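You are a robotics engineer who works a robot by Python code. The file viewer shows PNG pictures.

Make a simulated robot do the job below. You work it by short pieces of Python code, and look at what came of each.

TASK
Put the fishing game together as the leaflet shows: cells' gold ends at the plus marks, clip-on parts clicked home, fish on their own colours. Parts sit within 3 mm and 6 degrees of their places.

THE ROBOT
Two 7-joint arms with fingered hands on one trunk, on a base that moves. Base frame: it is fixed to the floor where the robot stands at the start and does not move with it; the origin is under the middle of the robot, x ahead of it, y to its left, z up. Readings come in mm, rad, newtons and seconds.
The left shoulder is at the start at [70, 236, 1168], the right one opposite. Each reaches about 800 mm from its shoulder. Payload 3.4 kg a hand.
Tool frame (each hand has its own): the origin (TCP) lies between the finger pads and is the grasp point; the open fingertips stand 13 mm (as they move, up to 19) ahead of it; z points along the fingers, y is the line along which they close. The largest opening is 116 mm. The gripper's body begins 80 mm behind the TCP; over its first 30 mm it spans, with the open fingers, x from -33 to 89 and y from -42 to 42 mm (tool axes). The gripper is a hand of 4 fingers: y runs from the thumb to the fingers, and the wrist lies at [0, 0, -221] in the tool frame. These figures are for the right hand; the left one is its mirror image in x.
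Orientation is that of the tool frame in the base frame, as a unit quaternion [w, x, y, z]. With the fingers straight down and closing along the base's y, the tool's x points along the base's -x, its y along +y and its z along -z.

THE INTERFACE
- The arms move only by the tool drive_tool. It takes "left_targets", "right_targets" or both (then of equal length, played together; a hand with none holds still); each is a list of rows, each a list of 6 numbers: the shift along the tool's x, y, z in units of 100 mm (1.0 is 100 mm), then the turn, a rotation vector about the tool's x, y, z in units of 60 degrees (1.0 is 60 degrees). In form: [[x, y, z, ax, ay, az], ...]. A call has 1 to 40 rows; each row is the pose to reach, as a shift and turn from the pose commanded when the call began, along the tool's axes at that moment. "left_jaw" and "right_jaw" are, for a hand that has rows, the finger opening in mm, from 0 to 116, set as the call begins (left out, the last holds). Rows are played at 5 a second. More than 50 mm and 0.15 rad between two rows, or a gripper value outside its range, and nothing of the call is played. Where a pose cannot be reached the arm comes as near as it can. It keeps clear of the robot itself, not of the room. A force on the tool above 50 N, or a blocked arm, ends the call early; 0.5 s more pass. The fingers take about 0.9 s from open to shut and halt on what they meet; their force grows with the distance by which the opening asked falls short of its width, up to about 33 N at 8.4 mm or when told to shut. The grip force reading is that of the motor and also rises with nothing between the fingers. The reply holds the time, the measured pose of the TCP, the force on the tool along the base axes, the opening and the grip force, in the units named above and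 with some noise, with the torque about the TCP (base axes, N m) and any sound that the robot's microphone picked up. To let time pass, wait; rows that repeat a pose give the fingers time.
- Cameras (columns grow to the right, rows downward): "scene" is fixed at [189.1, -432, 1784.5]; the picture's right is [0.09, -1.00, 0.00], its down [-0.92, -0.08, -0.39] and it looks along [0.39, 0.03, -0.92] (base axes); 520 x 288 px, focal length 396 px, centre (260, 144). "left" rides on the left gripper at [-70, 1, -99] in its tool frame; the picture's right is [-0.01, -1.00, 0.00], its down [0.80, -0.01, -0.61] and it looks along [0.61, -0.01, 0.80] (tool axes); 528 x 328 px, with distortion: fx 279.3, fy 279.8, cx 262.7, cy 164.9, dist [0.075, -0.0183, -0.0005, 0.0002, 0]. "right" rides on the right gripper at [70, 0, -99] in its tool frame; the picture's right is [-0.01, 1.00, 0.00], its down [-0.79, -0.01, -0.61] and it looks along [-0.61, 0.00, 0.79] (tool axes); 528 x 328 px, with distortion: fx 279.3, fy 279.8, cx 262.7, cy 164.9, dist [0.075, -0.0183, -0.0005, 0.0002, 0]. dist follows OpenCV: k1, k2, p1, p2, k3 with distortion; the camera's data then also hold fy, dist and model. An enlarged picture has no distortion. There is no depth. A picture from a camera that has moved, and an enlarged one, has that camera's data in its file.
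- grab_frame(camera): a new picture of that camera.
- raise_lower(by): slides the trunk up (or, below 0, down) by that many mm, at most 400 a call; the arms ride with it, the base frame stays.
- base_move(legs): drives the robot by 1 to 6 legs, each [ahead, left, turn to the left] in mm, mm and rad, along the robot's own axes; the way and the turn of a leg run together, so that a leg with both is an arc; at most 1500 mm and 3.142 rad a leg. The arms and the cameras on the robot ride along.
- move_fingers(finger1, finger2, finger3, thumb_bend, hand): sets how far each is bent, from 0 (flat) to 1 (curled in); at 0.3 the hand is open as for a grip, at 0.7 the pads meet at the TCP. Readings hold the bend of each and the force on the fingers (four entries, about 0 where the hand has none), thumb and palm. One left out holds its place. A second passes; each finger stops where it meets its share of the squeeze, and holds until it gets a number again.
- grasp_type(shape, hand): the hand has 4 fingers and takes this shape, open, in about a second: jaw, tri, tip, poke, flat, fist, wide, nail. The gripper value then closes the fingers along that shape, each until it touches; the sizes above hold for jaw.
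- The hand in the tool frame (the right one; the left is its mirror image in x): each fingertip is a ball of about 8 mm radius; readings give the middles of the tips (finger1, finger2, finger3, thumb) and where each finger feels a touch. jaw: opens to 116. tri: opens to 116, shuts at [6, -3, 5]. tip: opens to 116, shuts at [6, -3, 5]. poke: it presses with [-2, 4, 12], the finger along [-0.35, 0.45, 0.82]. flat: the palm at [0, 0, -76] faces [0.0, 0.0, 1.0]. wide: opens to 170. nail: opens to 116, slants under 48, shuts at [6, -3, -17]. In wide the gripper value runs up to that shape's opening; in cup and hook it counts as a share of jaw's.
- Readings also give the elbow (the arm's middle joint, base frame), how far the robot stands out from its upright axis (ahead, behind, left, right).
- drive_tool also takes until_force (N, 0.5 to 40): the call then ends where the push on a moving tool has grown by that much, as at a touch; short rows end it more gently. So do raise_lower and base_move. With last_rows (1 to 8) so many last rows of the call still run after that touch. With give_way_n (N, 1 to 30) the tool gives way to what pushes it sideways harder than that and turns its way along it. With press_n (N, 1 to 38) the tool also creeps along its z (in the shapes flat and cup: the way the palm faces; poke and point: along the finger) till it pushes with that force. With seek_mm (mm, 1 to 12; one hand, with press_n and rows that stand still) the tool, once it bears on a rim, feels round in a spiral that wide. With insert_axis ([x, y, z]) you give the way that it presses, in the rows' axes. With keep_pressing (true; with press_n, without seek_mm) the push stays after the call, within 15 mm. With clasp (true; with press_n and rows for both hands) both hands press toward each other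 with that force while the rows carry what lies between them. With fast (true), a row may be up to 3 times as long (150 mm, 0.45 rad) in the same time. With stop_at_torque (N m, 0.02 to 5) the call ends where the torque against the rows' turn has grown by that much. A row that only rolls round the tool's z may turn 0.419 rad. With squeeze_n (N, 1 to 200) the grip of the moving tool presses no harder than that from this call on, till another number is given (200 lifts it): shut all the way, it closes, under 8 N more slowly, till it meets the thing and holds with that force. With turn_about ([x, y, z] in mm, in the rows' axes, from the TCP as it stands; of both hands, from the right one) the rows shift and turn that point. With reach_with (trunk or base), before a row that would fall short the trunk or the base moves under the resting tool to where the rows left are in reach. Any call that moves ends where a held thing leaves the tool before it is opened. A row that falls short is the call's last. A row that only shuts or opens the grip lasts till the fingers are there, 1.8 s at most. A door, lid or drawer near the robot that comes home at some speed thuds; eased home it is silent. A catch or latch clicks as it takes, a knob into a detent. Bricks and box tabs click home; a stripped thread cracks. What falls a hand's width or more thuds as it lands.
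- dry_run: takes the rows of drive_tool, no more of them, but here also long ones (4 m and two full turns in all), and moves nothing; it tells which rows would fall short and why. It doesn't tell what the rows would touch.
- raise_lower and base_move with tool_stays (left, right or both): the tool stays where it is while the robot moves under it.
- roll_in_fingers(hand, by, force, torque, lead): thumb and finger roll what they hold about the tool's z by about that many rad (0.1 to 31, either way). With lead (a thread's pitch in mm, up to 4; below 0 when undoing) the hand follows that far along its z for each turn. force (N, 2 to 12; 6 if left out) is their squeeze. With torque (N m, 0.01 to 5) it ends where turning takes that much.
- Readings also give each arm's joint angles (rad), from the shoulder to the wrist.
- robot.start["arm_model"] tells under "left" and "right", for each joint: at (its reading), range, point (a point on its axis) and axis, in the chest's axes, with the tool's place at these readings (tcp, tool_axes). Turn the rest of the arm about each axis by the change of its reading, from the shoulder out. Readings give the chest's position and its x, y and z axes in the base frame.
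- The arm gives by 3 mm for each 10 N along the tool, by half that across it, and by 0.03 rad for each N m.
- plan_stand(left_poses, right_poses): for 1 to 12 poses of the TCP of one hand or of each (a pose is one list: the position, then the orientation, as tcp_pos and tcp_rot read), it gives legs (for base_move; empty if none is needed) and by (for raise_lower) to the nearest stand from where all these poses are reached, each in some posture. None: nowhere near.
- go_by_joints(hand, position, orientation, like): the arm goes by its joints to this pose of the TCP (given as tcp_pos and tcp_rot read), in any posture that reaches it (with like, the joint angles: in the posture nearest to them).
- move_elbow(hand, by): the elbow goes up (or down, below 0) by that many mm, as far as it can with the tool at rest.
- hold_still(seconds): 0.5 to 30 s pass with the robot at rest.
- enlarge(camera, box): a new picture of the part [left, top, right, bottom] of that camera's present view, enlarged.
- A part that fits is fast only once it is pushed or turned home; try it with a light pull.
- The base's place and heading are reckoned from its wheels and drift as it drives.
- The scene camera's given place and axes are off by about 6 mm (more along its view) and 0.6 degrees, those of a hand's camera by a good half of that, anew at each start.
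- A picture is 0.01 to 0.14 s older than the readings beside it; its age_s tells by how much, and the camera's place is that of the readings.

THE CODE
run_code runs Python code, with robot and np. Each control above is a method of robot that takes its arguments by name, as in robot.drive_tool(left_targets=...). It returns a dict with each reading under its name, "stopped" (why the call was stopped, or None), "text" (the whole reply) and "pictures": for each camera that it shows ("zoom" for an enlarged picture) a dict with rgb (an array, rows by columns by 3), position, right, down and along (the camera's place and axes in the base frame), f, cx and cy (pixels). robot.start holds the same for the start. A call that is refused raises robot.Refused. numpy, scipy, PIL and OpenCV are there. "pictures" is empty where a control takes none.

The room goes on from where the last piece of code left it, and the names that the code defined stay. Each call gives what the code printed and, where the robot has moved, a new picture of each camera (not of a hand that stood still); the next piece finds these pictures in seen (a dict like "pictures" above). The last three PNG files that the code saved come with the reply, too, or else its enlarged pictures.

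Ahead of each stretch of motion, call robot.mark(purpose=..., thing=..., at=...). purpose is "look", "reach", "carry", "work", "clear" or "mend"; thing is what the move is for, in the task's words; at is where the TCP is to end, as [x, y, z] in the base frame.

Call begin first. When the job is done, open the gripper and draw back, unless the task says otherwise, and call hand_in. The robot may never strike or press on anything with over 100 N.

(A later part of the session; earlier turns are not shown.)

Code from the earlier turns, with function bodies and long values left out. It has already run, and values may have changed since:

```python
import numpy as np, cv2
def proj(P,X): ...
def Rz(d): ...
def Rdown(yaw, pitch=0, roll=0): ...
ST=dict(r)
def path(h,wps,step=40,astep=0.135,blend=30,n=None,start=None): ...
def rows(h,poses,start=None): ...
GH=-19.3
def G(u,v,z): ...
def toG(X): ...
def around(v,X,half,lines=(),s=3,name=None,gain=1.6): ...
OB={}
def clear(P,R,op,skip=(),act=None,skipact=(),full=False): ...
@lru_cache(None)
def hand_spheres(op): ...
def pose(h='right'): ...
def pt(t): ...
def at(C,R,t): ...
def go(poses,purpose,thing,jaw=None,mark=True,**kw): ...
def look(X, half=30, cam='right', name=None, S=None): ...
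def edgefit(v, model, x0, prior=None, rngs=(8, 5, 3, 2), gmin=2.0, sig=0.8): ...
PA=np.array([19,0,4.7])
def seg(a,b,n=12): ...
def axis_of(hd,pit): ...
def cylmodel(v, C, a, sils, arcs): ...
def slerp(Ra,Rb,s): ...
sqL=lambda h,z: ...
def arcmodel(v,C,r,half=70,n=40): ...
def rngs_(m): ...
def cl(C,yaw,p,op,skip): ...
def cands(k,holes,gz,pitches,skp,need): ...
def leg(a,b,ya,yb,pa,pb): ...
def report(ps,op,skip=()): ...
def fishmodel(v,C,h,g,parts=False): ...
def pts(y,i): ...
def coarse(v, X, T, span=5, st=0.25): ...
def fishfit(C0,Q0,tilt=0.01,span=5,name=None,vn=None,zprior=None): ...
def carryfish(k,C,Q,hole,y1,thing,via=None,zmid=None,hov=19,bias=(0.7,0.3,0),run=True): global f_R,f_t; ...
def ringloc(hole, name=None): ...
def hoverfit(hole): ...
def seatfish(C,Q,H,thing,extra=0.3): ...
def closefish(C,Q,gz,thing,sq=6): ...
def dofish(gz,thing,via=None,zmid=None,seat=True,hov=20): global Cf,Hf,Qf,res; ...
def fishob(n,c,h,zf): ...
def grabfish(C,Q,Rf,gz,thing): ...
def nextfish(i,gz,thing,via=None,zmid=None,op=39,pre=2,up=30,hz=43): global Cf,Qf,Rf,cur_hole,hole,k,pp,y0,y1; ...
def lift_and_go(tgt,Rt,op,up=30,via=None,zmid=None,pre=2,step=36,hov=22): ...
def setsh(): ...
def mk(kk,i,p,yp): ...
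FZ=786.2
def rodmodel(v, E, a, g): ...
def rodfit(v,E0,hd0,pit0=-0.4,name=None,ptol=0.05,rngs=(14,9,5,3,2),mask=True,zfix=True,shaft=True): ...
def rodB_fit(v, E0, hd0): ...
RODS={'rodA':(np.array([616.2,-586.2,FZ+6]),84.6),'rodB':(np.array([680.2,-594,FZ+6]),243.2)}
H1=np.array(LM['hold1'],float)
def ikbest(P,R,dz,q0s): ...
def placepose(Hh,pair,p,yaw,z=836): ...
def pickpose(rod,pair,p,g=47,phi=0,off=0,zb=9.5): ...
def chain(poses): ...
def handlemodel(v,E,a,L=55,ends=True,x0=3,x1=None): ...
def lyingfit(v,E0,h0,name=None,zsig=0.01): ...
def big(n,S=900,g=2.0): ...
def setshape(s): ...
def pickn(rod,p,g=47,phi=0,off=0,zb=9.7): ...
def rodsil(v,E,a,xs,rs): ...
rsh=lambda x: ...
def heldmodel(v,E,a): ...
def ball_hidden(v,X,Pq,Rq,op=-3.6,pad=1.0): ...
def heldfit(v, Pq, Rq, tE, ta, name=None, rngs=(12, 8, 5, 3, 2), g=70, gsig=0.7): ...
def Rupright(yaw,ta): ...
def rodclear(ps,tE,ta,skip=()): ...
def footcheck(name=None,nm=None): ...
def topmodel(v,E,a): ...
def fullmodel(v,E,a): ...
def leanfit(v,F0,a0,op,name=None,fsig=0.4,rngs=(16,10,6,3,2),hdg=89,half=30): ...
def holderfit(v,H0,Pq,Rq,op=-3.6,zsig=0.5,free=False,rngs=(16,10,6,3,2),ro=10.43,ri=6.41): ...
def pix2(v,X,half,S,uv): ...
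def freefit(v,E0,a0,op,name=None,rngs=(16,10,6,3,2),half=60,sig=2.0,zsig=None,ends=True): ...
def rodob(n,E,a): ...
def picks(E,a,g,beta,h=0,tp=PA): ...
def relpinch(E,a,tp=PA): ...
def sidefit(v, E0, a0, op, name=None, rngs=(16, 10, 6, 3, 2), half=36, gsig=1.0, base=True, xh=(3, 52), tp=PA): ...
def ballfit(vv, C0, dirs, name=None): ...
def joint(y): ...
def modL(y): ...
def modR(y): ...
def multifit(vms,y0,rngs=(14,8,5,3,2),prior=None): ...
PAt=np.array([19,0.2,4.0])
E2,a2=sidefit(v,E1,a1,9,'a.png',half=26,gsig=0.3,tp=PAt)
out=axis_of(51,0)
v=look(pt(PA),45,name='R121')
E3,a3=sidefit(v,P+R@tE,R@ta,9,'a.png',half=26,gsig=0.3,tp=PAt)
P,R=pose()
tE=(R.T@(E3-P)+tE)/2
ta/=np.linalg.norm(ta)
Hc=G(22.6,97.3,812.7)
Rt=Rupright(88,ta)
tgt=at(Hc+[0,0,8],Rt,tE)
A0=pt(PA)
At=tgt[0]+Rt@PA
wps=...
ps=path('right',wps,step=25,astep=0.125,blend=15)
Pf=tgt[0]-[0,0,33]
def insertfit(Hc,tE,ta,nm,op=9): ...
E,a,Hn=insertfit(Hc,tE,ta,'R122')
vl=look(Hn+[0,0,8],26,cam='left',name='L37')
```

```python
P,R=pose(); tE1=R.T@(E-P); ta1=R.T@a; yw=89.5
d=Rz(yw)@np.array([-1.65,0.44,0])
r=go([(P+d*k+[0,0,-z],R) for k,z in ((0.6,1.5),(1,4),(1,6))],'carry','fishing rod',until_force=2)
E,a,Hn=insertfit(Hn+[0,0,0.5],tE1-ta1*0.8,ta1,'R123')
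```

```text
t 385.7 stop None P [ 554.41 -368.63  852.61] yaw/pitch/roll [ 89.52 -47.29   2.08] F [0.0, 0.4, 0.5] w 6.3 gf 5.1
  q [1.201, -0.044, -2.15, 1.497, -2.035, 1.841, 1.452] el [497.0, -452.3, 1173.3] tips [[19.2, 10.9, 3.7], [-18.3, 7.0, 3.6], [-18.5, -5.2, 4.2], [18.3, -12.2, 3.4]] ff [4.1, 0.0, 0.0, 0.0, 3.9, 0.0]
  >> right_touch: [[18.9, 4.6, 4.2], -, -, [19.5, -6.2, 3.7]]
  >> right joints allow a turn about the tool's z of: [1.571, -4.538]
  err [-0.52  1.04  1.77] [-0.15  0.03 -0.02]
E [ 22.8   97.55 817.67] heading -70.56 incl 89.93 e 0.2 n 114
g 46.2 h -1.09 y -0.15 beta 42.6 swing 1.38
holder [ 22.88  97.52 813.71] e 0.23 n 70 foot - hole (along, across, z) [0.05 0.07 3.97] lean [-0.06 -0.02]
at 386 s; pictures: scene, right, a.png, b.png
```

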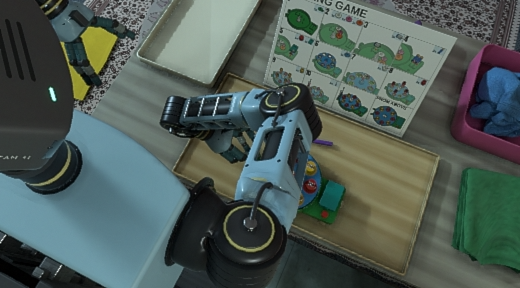

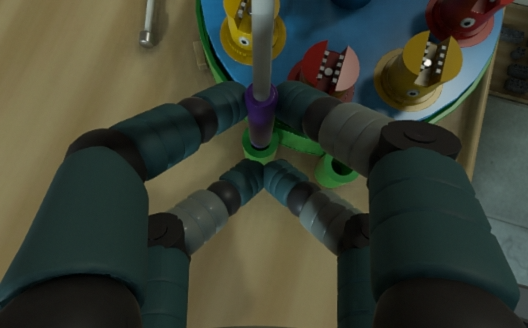

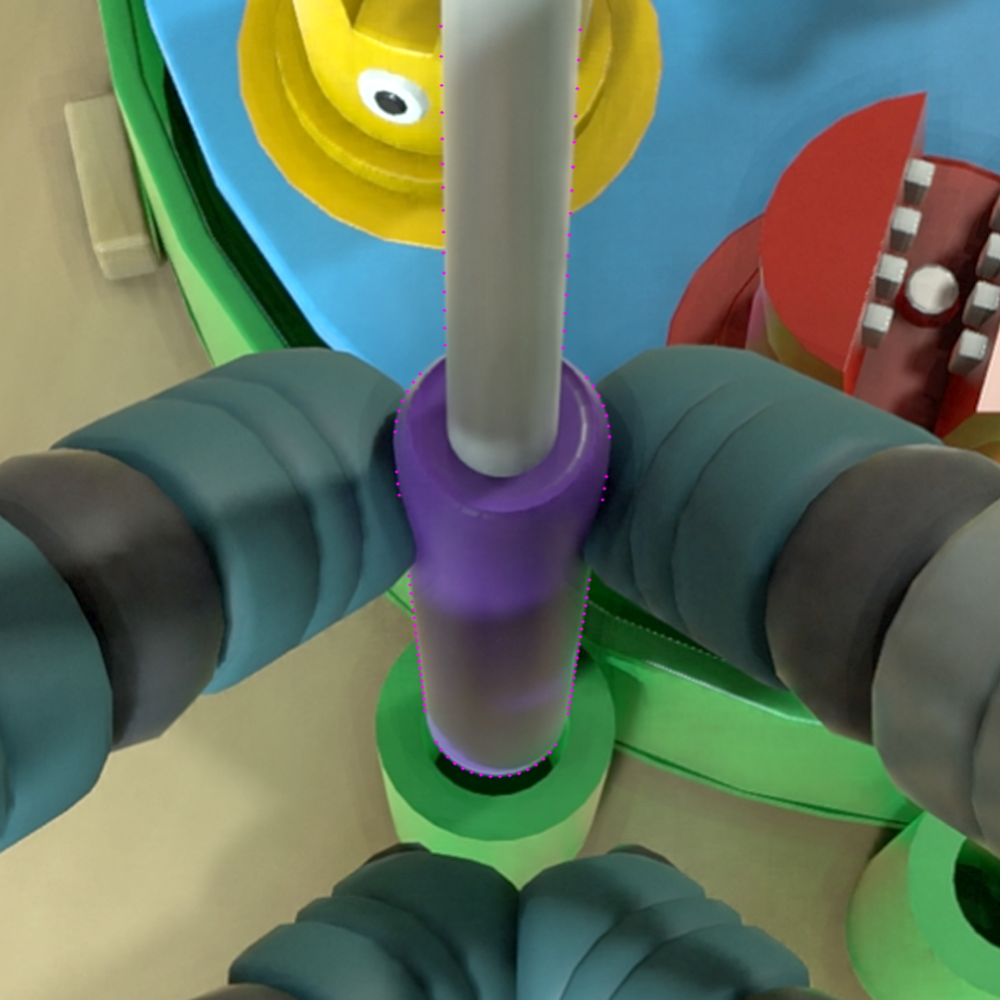

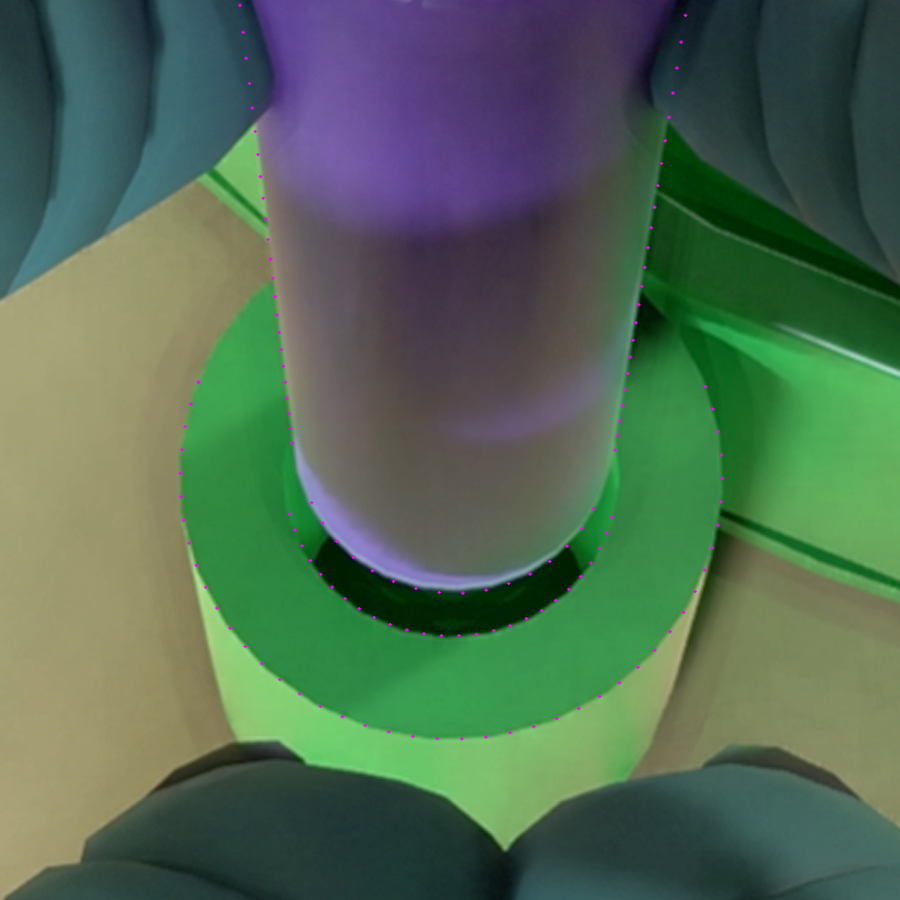

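```python
P,R=pose(); d=Rz(yw)@np.array([0.12,-0.05,0])
r=go([(P+d+[0,0,-z],R) for z in (1.5,3.2,5,7,9)],'carry','fishing rod',until_force=2)
E,a,Hn=insertfit(Hn-[0,0,0.5],tE1,ta1,'R124')
```

```text
t 387.1 stop None P [ 555.02 -369.    843.44] yaw/pitch/roll [ 89.5  -47.13   2.13] F [-0.9, -0.4, 0.6] w 6.3 gf 5.1
  q [1.185, -0.051, -2.162, 1.47, -2.044, 1.826, 1.445] el [495.9, -448.6, 1167.5] tips [[19.2, 10.9, 3.7], [-18.3, 7.0, 3.6], [-18.5, -5.2, 4.2], [18.3, -12.2, 3.4]] ff [4.0, 0.0, 0.0, 0.0, 4.0, 0.0]
  >> right_touch: [[19.6, 5.2, 3.5], -, -, [18.8, -5.4, 4.6]]
  >> right joints allow a turn about the tool's z of: [1.571, -4.538]
  err [ 0.55 -0.49 -0.17] [ 0.16  0.04 -0.05]
E [ 23.3   97.69 808.54] heading -78.08 incl 89.47 e 0.23 n 114
g 46.1 h -1.09 y -0.14 beta 42.3 swing 1.32
holder [ 23.08  98.07 813.23] e 0.46 n 70 foot - hole (along, across, z) [-0.42 -0.08 -4.7 ] lean [-0.52 -0.11]
at 387 s; pictures: scene, right, a.png, b.png
```

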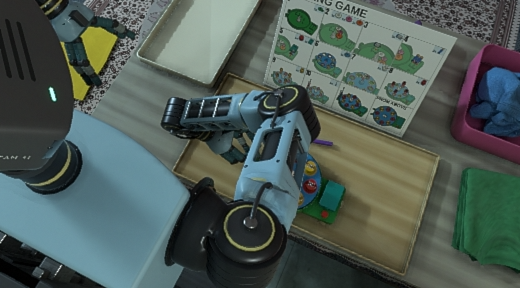

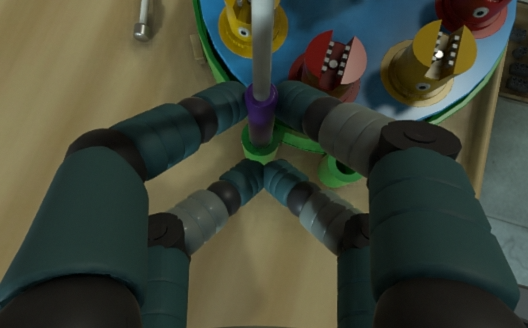

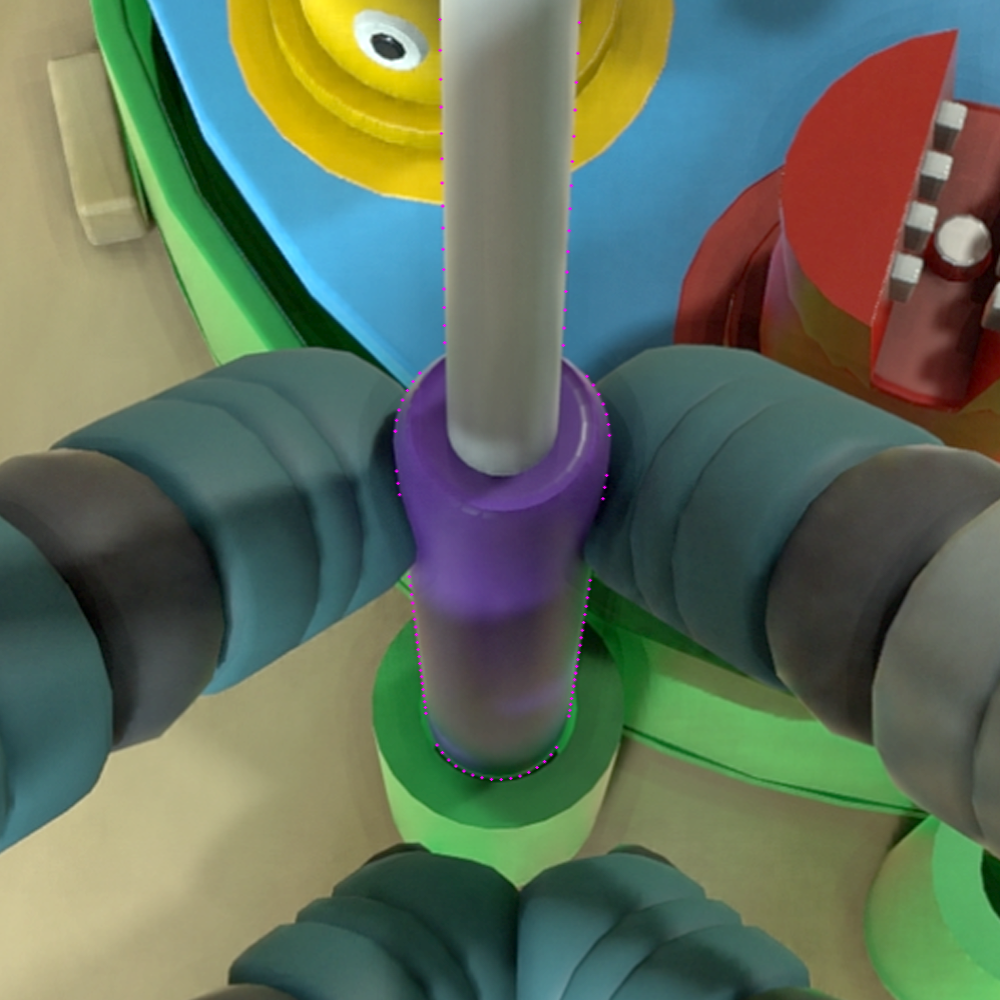

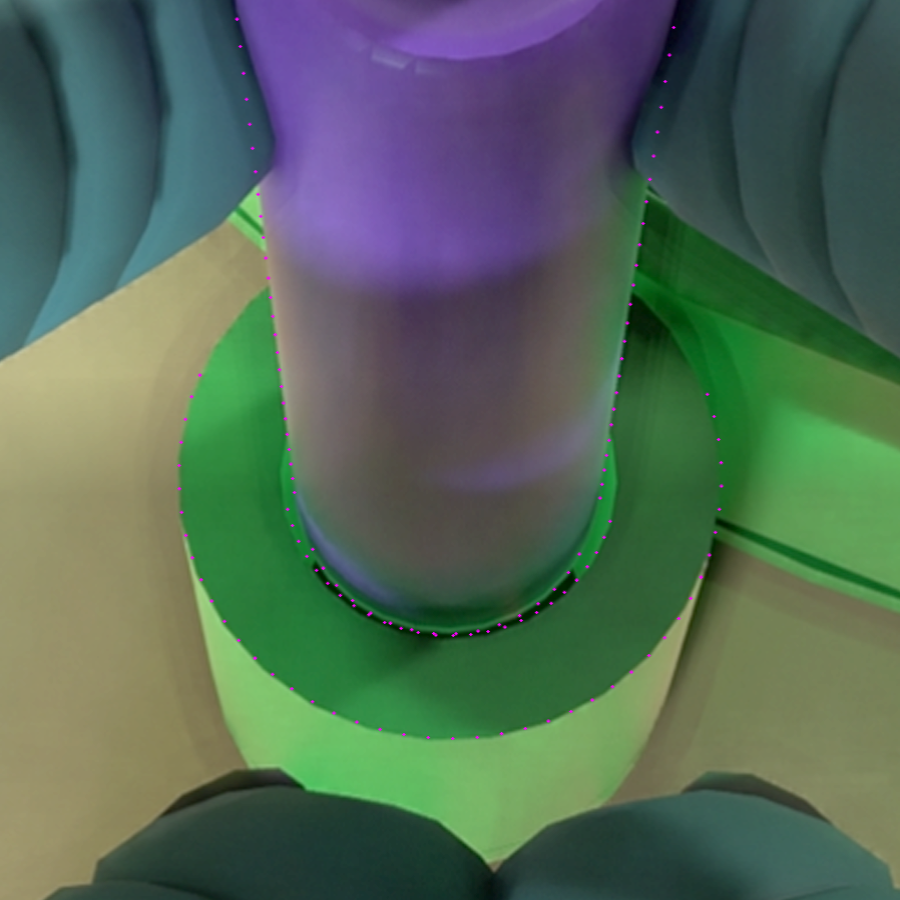

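```python
P,R=pose(); Pin=P.copy()
r=go([(P+[0,0,-z],R) for z in (3,7,11,14,16.5,18.5,20)],'carry','fishing rod',until_force=2)
P,R=pose(); print('went',P-Pin)
v=look(pt(PA),45,name='R125'); E,a=sidefit(v,P+R@tE1,R@ta1,9,'a.png',half=30,gsig=3,tp=PAt,rngs=(16,10,6,3,2),xh=(28,52))
```

```text
t 388.8 stop None P [ 555.25 -368.82  824.28] yaw/pitch/roll [ 89.51 -47.23   2.  ] F [-0.2, 0.8, 0.8] w 6.3 gf 4.8
  q [1.141, -0.077, -2.189, 1.393, -2.066, 1.787, 1.431] el [490.7, -442.1, 1157.8] tips [[19.2, 10.9, 3.7], [-18.3, 7.0, 3.6], [-18.5, -5.2, 4.2], [18.3, -12.2, 3.4]] ff [4.2, 0.0, 0.1, 0.1, 4.1, 0.0]
  >> right_touch: [[18.7, 6.3, 3.6], -, -, [18.7, -6.3, 4.1]]
  >> right joints allow a turn about the tool's z of: [1.745, -4.363]
  err [0.23 0.18 0.84] [-0.1  -0.09  0.11]
went [  0.23   0.18 -19.16]
E [ 23.63  97.91 789.45] heading -100.78 incl 89.49 e 0.23 n 83
g 46.1 h -1.01 y -0.13 beta 42.2 swing 1.43
at 389 s; pictures: scene, right, a.png
```

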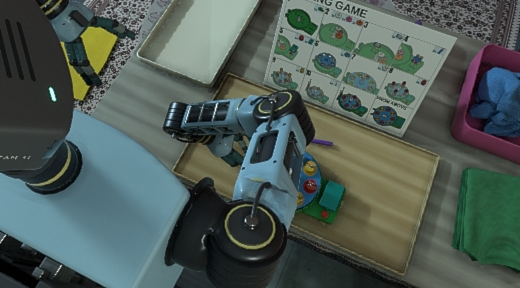

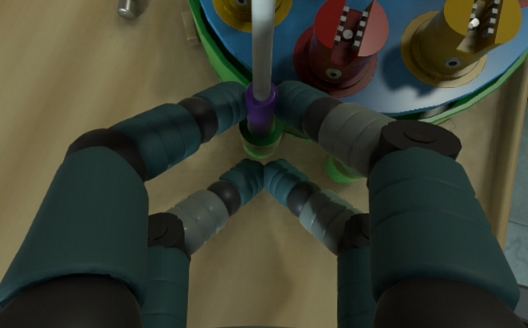

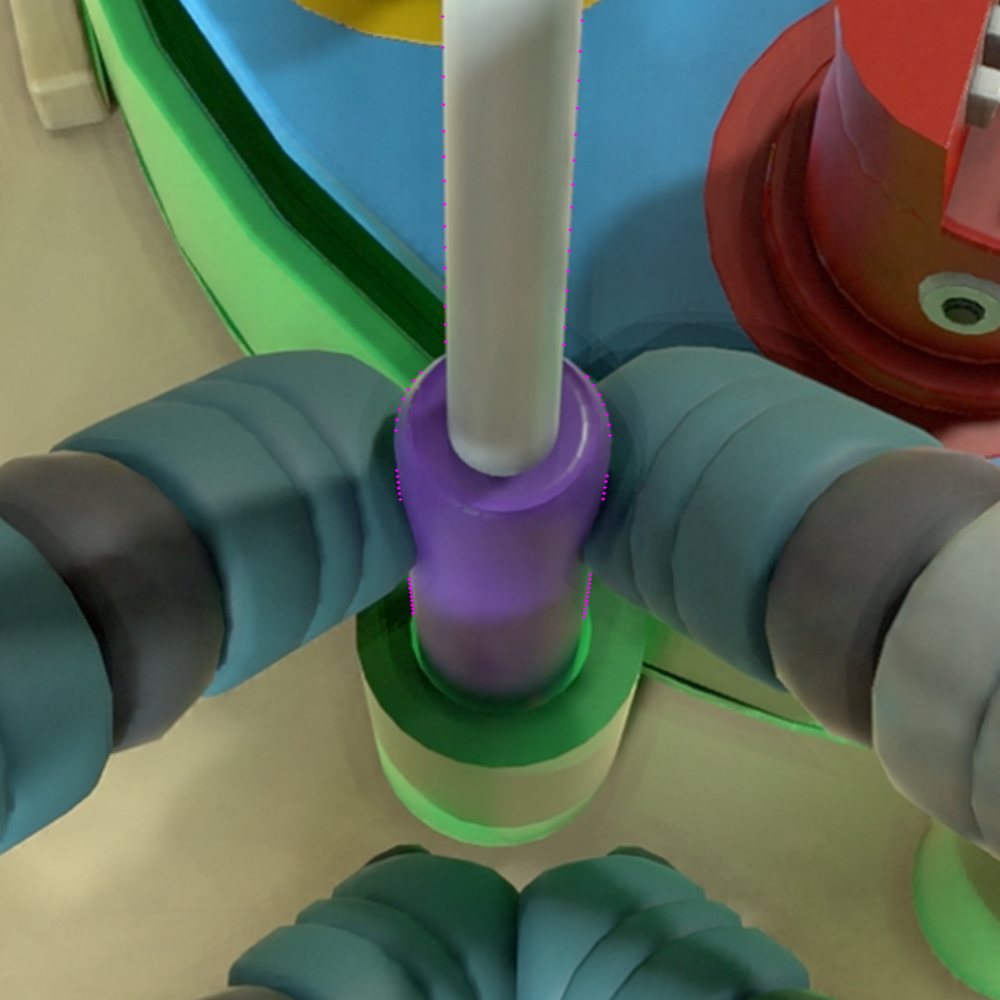

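```python
rodob('rodB',np.r_[H1[:2],789.],np.array([0,0,1.]))
P,R=pose()
# check the hand's outline model against the left camera
vl=look(P+R@np.array([0,0,-90]),110,cam='left',name='L38')
def boxl(x0,x1,y0,y1,z0,z1):
    c=[np.array([x,y,z]) for x in (x0,x1) for y in (y0,y1) for z in (z0,z1)]
    return np.vstack([seg(c[i],c[j],14) for i in range(8) for j in range(i) if (c[i]!=c[j]).sum()==1])
off=Rz(GH)@np.array([2.1,-1,1.9])
around(vl,P+R@np.array([0,0,-90]),100,[boxl(-58,-32,-13,13,-135,-87)@R.T+P+off],1100,'a.png',1.4)
EA,hA=RODS['rodA']; aA=axis_of(hA,0); sA=np.cross(aA,[0,0,1.]); rodob('rodA',EA,aA); print(toG(EA+sA*10)-toG(EA))
PBt=np.array([-19,0,4.0])
def poseB(p,s,z,g=46): return at(np.r_[(EA+aA*g+sA*s)[:2],FZ+z],Rdown(hA,-p),PBt)
for p,s,z in ((24,0,13),(30,0,13),(34,0,14),(40,6,13),(50,14,12),(64,18,8),(64,22,8),(64,26,8),(67,22,8)):
    Pq,Rq=poseB(p,s,z); S_,tag=hand_spheres(26); X=S_[:,:3]@Rq.T+Pq; m=np.isin(tag,['palm','cam','rear','wrist'])
    print(p,s,clear(Pq,Rq,26,full=True,skip=('floor','rodA')),'body over floor',round((X[m,2]-S_[m,3]).min()-FZ,1))
b=ikbest(*poseB(65,22,8),115,[np.array(ST['right_joint angles'])]); print(b)
```

```text
[9.71 2.4  0.  ]
24 0 [(4.6, 'disc', 'Bf'), (6.0, 'wall', 'Bf'), (10.2, 'F0', 'Bf'), (24.7, 'F7', 'Bf')] body over floor 84.4
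30 0 [(2.1, 'disc', 'Bf'), (4.1, 'wall', 'Bf'), (6.8, 'F0', 'Bf'), (25.7, 'F7', 'Bf')] body over floor 77.1
34 0 [(1.2, 'disc', 'Bf'), (3.5, 'wall', 'Bf'), (4.8, 'F0', 'Bf'), (26.5, 'F7', 'Bf')] body over floor 72.7
40 6 [(1.1, 'disc', 'Bf'), (3.9, 'wall', 'Bf'), (7.5, 'F0', 'Bf'), (31.9, 'F7', 'Af')] body over floor 63.0
50 14 [(2.3, 'wall', 'Bf'), (3.3, 'disc', 'Bf'), (11.2, 'F0', 'Bf'), (35.3, 'F1', 'palm')] body over floor 45.9
64 18 [(-0.3, 'wall', 'Bf'), (5.5, 'disc', 'Bf'), (13.5, 'F0', 'Bf'), (34.1, 'rim1', 'Bf')] body over floor 17.2
64 22 [(3.6, 'wall', 'Bf'), (9.4, 'disc', 'Bf'), (17.4, 'F0', 'Bf'), (30.6, 'rim1', 'Bf')] body over floor 17.2
64 26 [(7.5, 'wall', 'Bf'), (13.3, 'disc', 'Bf'), (21.3, 'F0', 'Bf'), (27.1, 'rim1', 'Bf')] body over floor 17.2
67 22 [(3.4, 'wall', 'Bf'), (9.2, 'disc', 'Bf'), (17.2, 'F0', 'Bf'), (30.0, 'rim1', 'Bf')] body over floor 11.7
(np.False_, np.float64(-0.20953241524310906), np.float64(0.00139214867055872), array([ 1.07, -0.07, -2.36,  0.76, -2.17,  1.63,  1.05]), array([ 295.85, -194.95, -147.65]))
at 389 s; pictures: a.png
```

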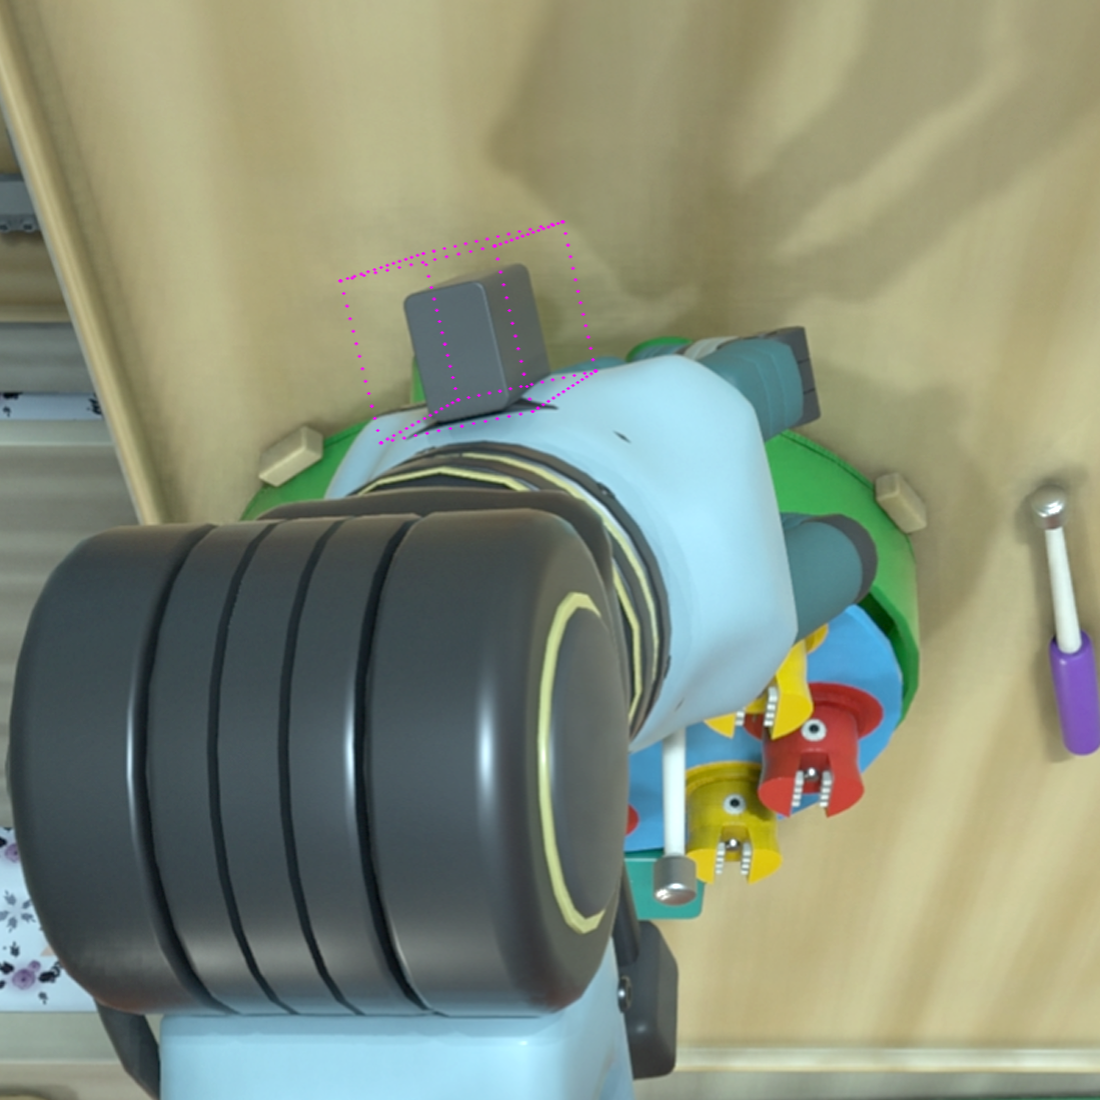

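```python
P,R=pose(); hd=axis_of(89.5,0); A0=pt(PA)
Ph,Rh=poseB(27,5,33); Bh=Ph+Rh@PBt
rel=[(P+hd*0.2,R),(P+hd*1.0,R)]
w0=rel[-1]
wps=[(P+hd*30+[0,0,6],R),at(G(62,128,872),slerp(R,Rh,0.25),PA),at(G(128,62,872),slerp(R,Rh,0.65),PA),at(Bh+[0,0,22],slerp(R,Rh,0.97),PBt),(Ph,Rh)]
ps=path('right',wps,step=32,blend=25,start=w0)
ok=report(rel+ps,28); print([np.round(toG(p_+r_@PA)).tolist() for p_,r_ in ps])
scoop=path('right',[poseB(27,5,13),poseB(38,14,12.5),poseB(65,26,12)],step=10,astep=0.11,blend=6,start=(Ph,Rh))
print([clear(*p_,28,skip=('rodA','floor'))[:2] for p_ in scoop]); print(robot.dry_run(right_targets=rows('right',ps+scoop))['text'])
```

```text
14 [(4.0, 'disc'), (4.3, 'disc'), (11.8, 'rodB'), (14.0, 'rodB'), (14.8, 'rodB'), (10.2, 'rodB'), (11.3, 'rodB'), (25.8, 'rodB'), (36.4, 'F1'), (29.8, 'disc'), (23.5, 'F0'), (23.4, 'F0'), (19.7, 'F0'), (15.0, 'F0')]
[[20.0, 111.0, 839.0], [34.0, 126.0, 854.0], [59.0, 124.0, 868.0], [82.0, 108.0, 872.0], [103.0, 87.0, 872.0], [122.0, 65.0, 872.0], [132.0, 38.0, 869.0], [138.0, 10.0, 866.0], [143.0, -19.0, 863.0], [148.0, -47.0, 858.0], [150.0, -60.0, 845.0], [150.0, -61.0, 836.0]]
[(13.2, 'F0'), (10.5, 'disc'), (6.8, 'disc'), (6.8, 'disc'), (7.1, 'disc'), (6.0, 'wall'), (5.3, 'wall'), (5.6, 'wall'), (6.6, 'wall'), (7.2, 'wall')]
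every row is in reach
right fingertips at the last pose, as now bent (base frame): [[634.0, -558.0, 832.0], [640.0, -543.0, 798.0], [652.0, -544.0, 798.0], [657.0, -560.0, 832.0]]
at 389 s; pictures: scene
```

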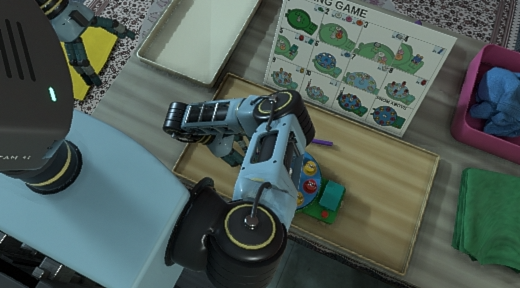

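```python
rel=[(P+hd*0.2+[0,0,0.3],R),(P+hd*1.0+[0,0,1],R)]
wps=[(P+hd*42+[0,0,10],R),at(G(66,142,872),slerp(R,Rh,0.25),PA),at(G(136,66,872),slerp(R,Rh,0.65),PA),at(Bh+[0,0,22],slerp(R,Rh,0.97),PBt),(Ph,Rh)]
ps=path('right',wps,step=30,blend=22,start=rel[-1])
if report(rel+ps,26):
    r=go(rel,'clear','fishing rod',jaw=26)
    if r['stopped'] is None and max(r['right_finger forces'][:5])<1:
        r=go(ps,'reach','fishing rod')
        P,R=pose(); v=look(EA+aA*55,55,name='R126')
        E,a=freefit(v,EA,axis_of(hA,-0.4),26,'a.png',zsig=0.7,rngs=(25,16,10,6,3,2),half=50); relpinch(E,a,PBt)
        vl=look(H1+[0,0,50],90,cam='left',name='L39'); around(vl,H1+[0,0,45],85,[],1000,'b.png',1.4)
```

```text
15 [(4.4, 'disc'), (5.3, 'disc'), (11.8, 'rodB'), (26.4, 'floor'), (25.6, 'rodB'), (30.7, 'rodB'), (18.9, 'rodB'), (22.5, 'rodB'), (35.9, 'rodB'), (42.5, 'F1'), (34.4, 'disc'), (26.4, 'F0'), (24.6, 'F0'), (19.9, 'F0'), (15.3, 'F0')]
t 390.0 stop None P [ 555.09 -368.64  823.87] yaw/pitch/roll [ 89.54 -47.19   2.04] F [0.4, 0.6, -0.3] w 26.7 gf 0.1
  q [1.14, -0.077, -2.189, 1.393, -2.066, 1.787, 1.431] el [489.6, -444.8, 1153.7] tips [[18.6, 20.9, 4.7], [-19.3, 20.2, 3.8], [-18.9, -20.7, 5.1], [17.7, -21.5, 3.4]] ff [0.1, 0.1, 0.0, 0.1, 0.0, 0.0]
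  >> right joints allow a turn about the tool's z of: [1.745, -4.363]
  err [-0.17 -0.83 -1.41] [0.04 0.03 0.  ]
t 393.2 stop None P [ 624.08 -555.74  831.93] yaw/pitch/roll [ 84.53 -27.18  -0.07] F [0.4, -0.2, 0.4] w 26.7 gf 0.0
  q [1.349, 0.539, -2.098, 1.506, -2.086, 1.304, 0.977] el [435.2, -593.9, 1216.8] tips [[18.6, 20.9, 4.7], [-19.3, 20.2, 3.8], [-18.9, -20.7, 5.1], [17.7, -21.5, 3.4]] ff [0.0, 0.1, 0.0, 0.0, 0.0, 0.0]
  >> right joints allow a turn about the tool's z of: [2.443, -4.014]
  err [-0.    0.18  0.54] [-0.18 -0.05 -0.03]
E [147.76 -71.46 795.24] heading 84.51 incl -0.41 e 0.46 n 144
g 43.9 h 24.76 y 5.17 beta 26.8 swing -0.06
at 393 s; pictures: scene, right, a.png, b.png
```

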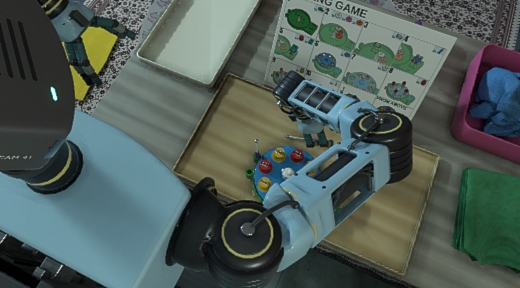

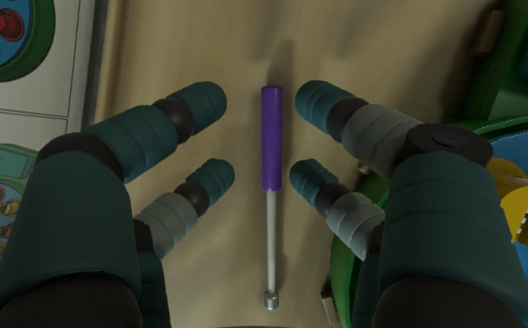

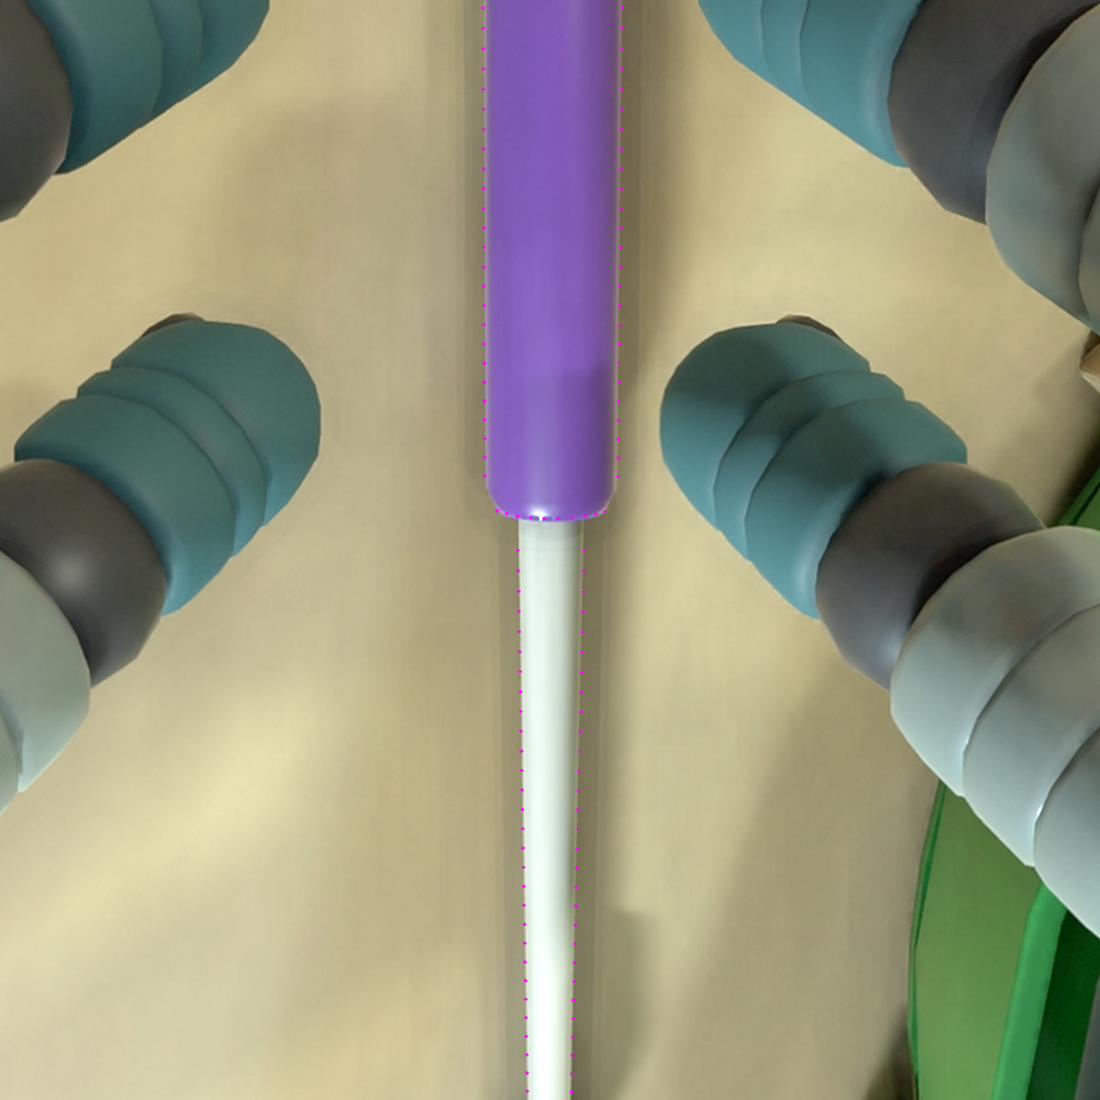

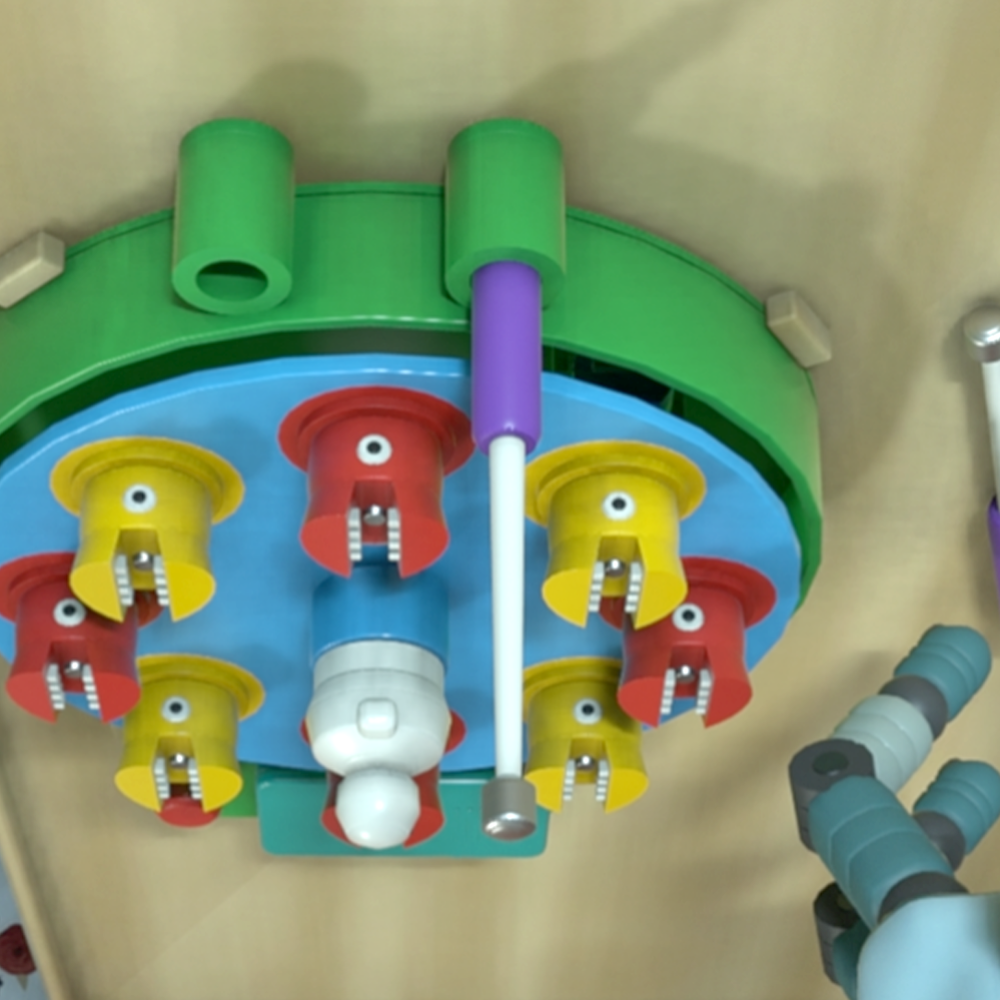

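```python
v=look(EA+aA*55,80,name='R127'); P,R=pose()
def topfit(v,E0,h0,op,zsig=0.5,name=None,rngs=(14,8,5,3,2),r0=5.95):
    P,R=pose()
    def model(y):
        E,a=y[:3],axis_of(y[3],-0.4); xs=np.linspace(62,112,20); X1,T1=rodsil(v,E,a,xs,rsh(xs)*y[4]/6)
        X2,T2=cylmodel(v,E,a,[(4,52,y[4],24)],[(0.6,y[4]-0.4,45,10),(55.4,y[4]-0.4,45,10)]); return np.vstack([X1,X2]),np.vstack([T1,T2])
    y=np.r_[E0,h0,r0]; X0=model(y)[0]; p=proj(v,X0); Hh,Wd=v['rgb'].shape[:2]
    m=~ball_hidden(v,X0,P,R,op,pad=1.0)&(p[:,0]>14)&(p[:,1]>14)&(p[:,0]<Wd-14)&(p[:,1]<Hh-14)
    mod=lambda y:tuple(z[m] for z in model(y))
    y,e=edgefit(v,mod,y,lambda y:[(y[2]-E0[2])/zsig*0.3,(y[4]-r0)/0.1*0.3],rngs)
    if name: around(v,y[:3]+axis_of(y[3],0)*40,45,[mod(y)[0]],1100,name,1.4)
    print('E',toG(y[:3]).round(2),'heading',round(y[3],2),'r',round(y[4],2),'e',round(e,2),'n',m.sum()); return y[:3],y[3]
E,h_=topfit(v,EA,hA,26,zsig=3,name='a.png'); relpinch(E,axis_of(h_,-0.4),PBt)
E,h_=topfit(v,EA,hA,26,zsig=0.02); relpinch(E,axis_of(h_,-0.4),PBt)
```

```text
E [147.76 -71.62 797.26] heading 84.45 r 5.79 e 0.25 n 108
g 44.1 h 22.74 y 5.16 beta 26.8 swing -0.12
E [147.45 -70.75 792.23] heading 84.45 r 6.01 e 0.25 n 108
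g 43.1 h 27.76 y 5.26 beta 26.8 swing -0.11
at 393 s; pictures: a.png
```

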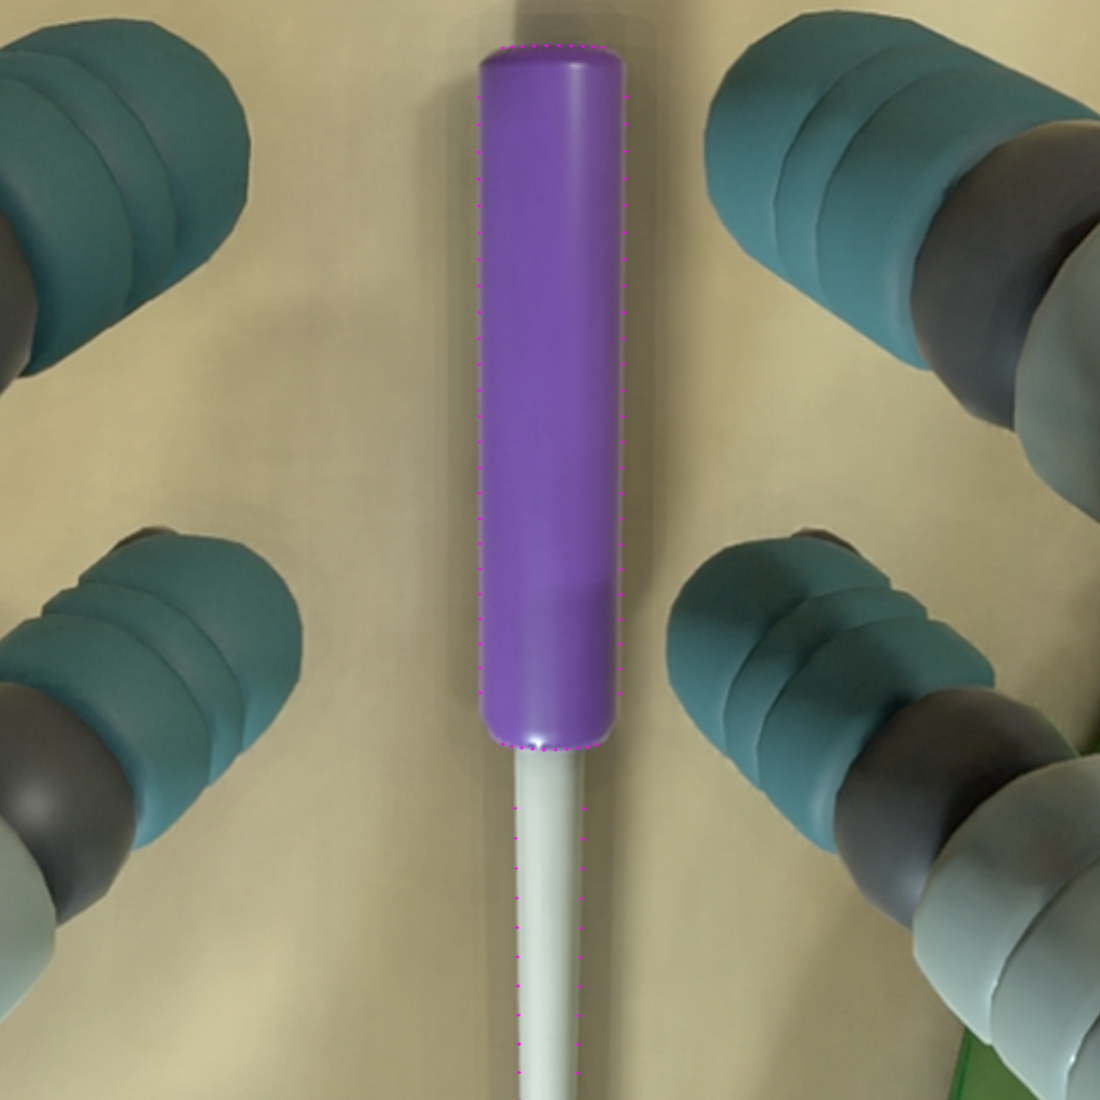

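```python
EA=G(147.7,-71.8,FZ+6); hA=84.45; aA=axis_of(hA,0); sA=np.cross(aA,[0,0,1.]); rodob('rodA',EA,aA)
scoop=path('right',[poseB(27,4.3,13.5),poseB(37,13,13),poseB(66,25,12.5)],step=9,astep=0.1,blend=6)
print([clear(*p_,28,skip=('rodA',))[:2] for p_ in scoop]); print([np.round(toG(p_+r_@PBt),1).tolist() for p_,r_ in scoop])
if 'every row' in robot.dry_run(right_targets=rows('right',scoop))['text']:
    r=go(scoop,'reach','fishing rod',jaw=29,until_force=3)
    P,R=pose(); v=look(pt(PBt)+aA*10,70,name='R128'); print(pt(PBt))
    around(v,pt(PBt)+aA*10,60,[],1100,'a.png',1.5)
    vl=look(pt(PBt),90,cam='left',name='L40'); around(vl,pt(PBt),90,[],900,'b.png',1.4)
```

```text
[(12.9, 'F0'), (10.7, 'F0'), (4.3, 'floor'), (3.3, 'floor'), (3.3, 'floor'), (3.1, 'floor'), (3.2, 'floor'), (3.6, 'floor'), (4.0, 'floor'), (4.2, 'floor'), (4.3, 'floor')]
[[142.0, -27.1, 815.5], [141.4, -26.6, 807.1], [142.8, -25.5, 800.4], [146.8, -24.5, 799.3], [150.3, -23.4, 799.1], [152.4, -23.0, 798.7], [154.6, -22.5, 798.4], [156.7, -22.0, 798.4], [158.9, -21.5, 798.5], [160.4, -21.3, 798.6], [161.1, -21.2, 798.7]]
t 396.2 stop None P [ 644.17 -545.5   817.57] yaw/pitch/roll [ 84.22 -65.67   0.11] F [0.5, 0.3, 0.6] w 29.7 gf 0.0
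  q [1.026, -0.063, -2.244, 0.724, -2.285, 1.682, 1.018] el [474.5, -442.5, 1127.5] tips [[18.5, 23.5, 4.7], [-19.0, 23.0, 3.7], [-19.9, -23.2, 4.6], [18.2, -22.1, 4.5]] ff [0.0, 0.0, 0.0, 0.0, 0.0, 0.0]
  >> right joints allow a turn about the tool's z of: [2.094, -4.014]
  err [-0.78 -0.38 -0.12] [ 0.34  0.01 -0.32]
[ 644.59 -541.33  798.61]
at 396 s; pictures: scene, right, a.png, b.png
```

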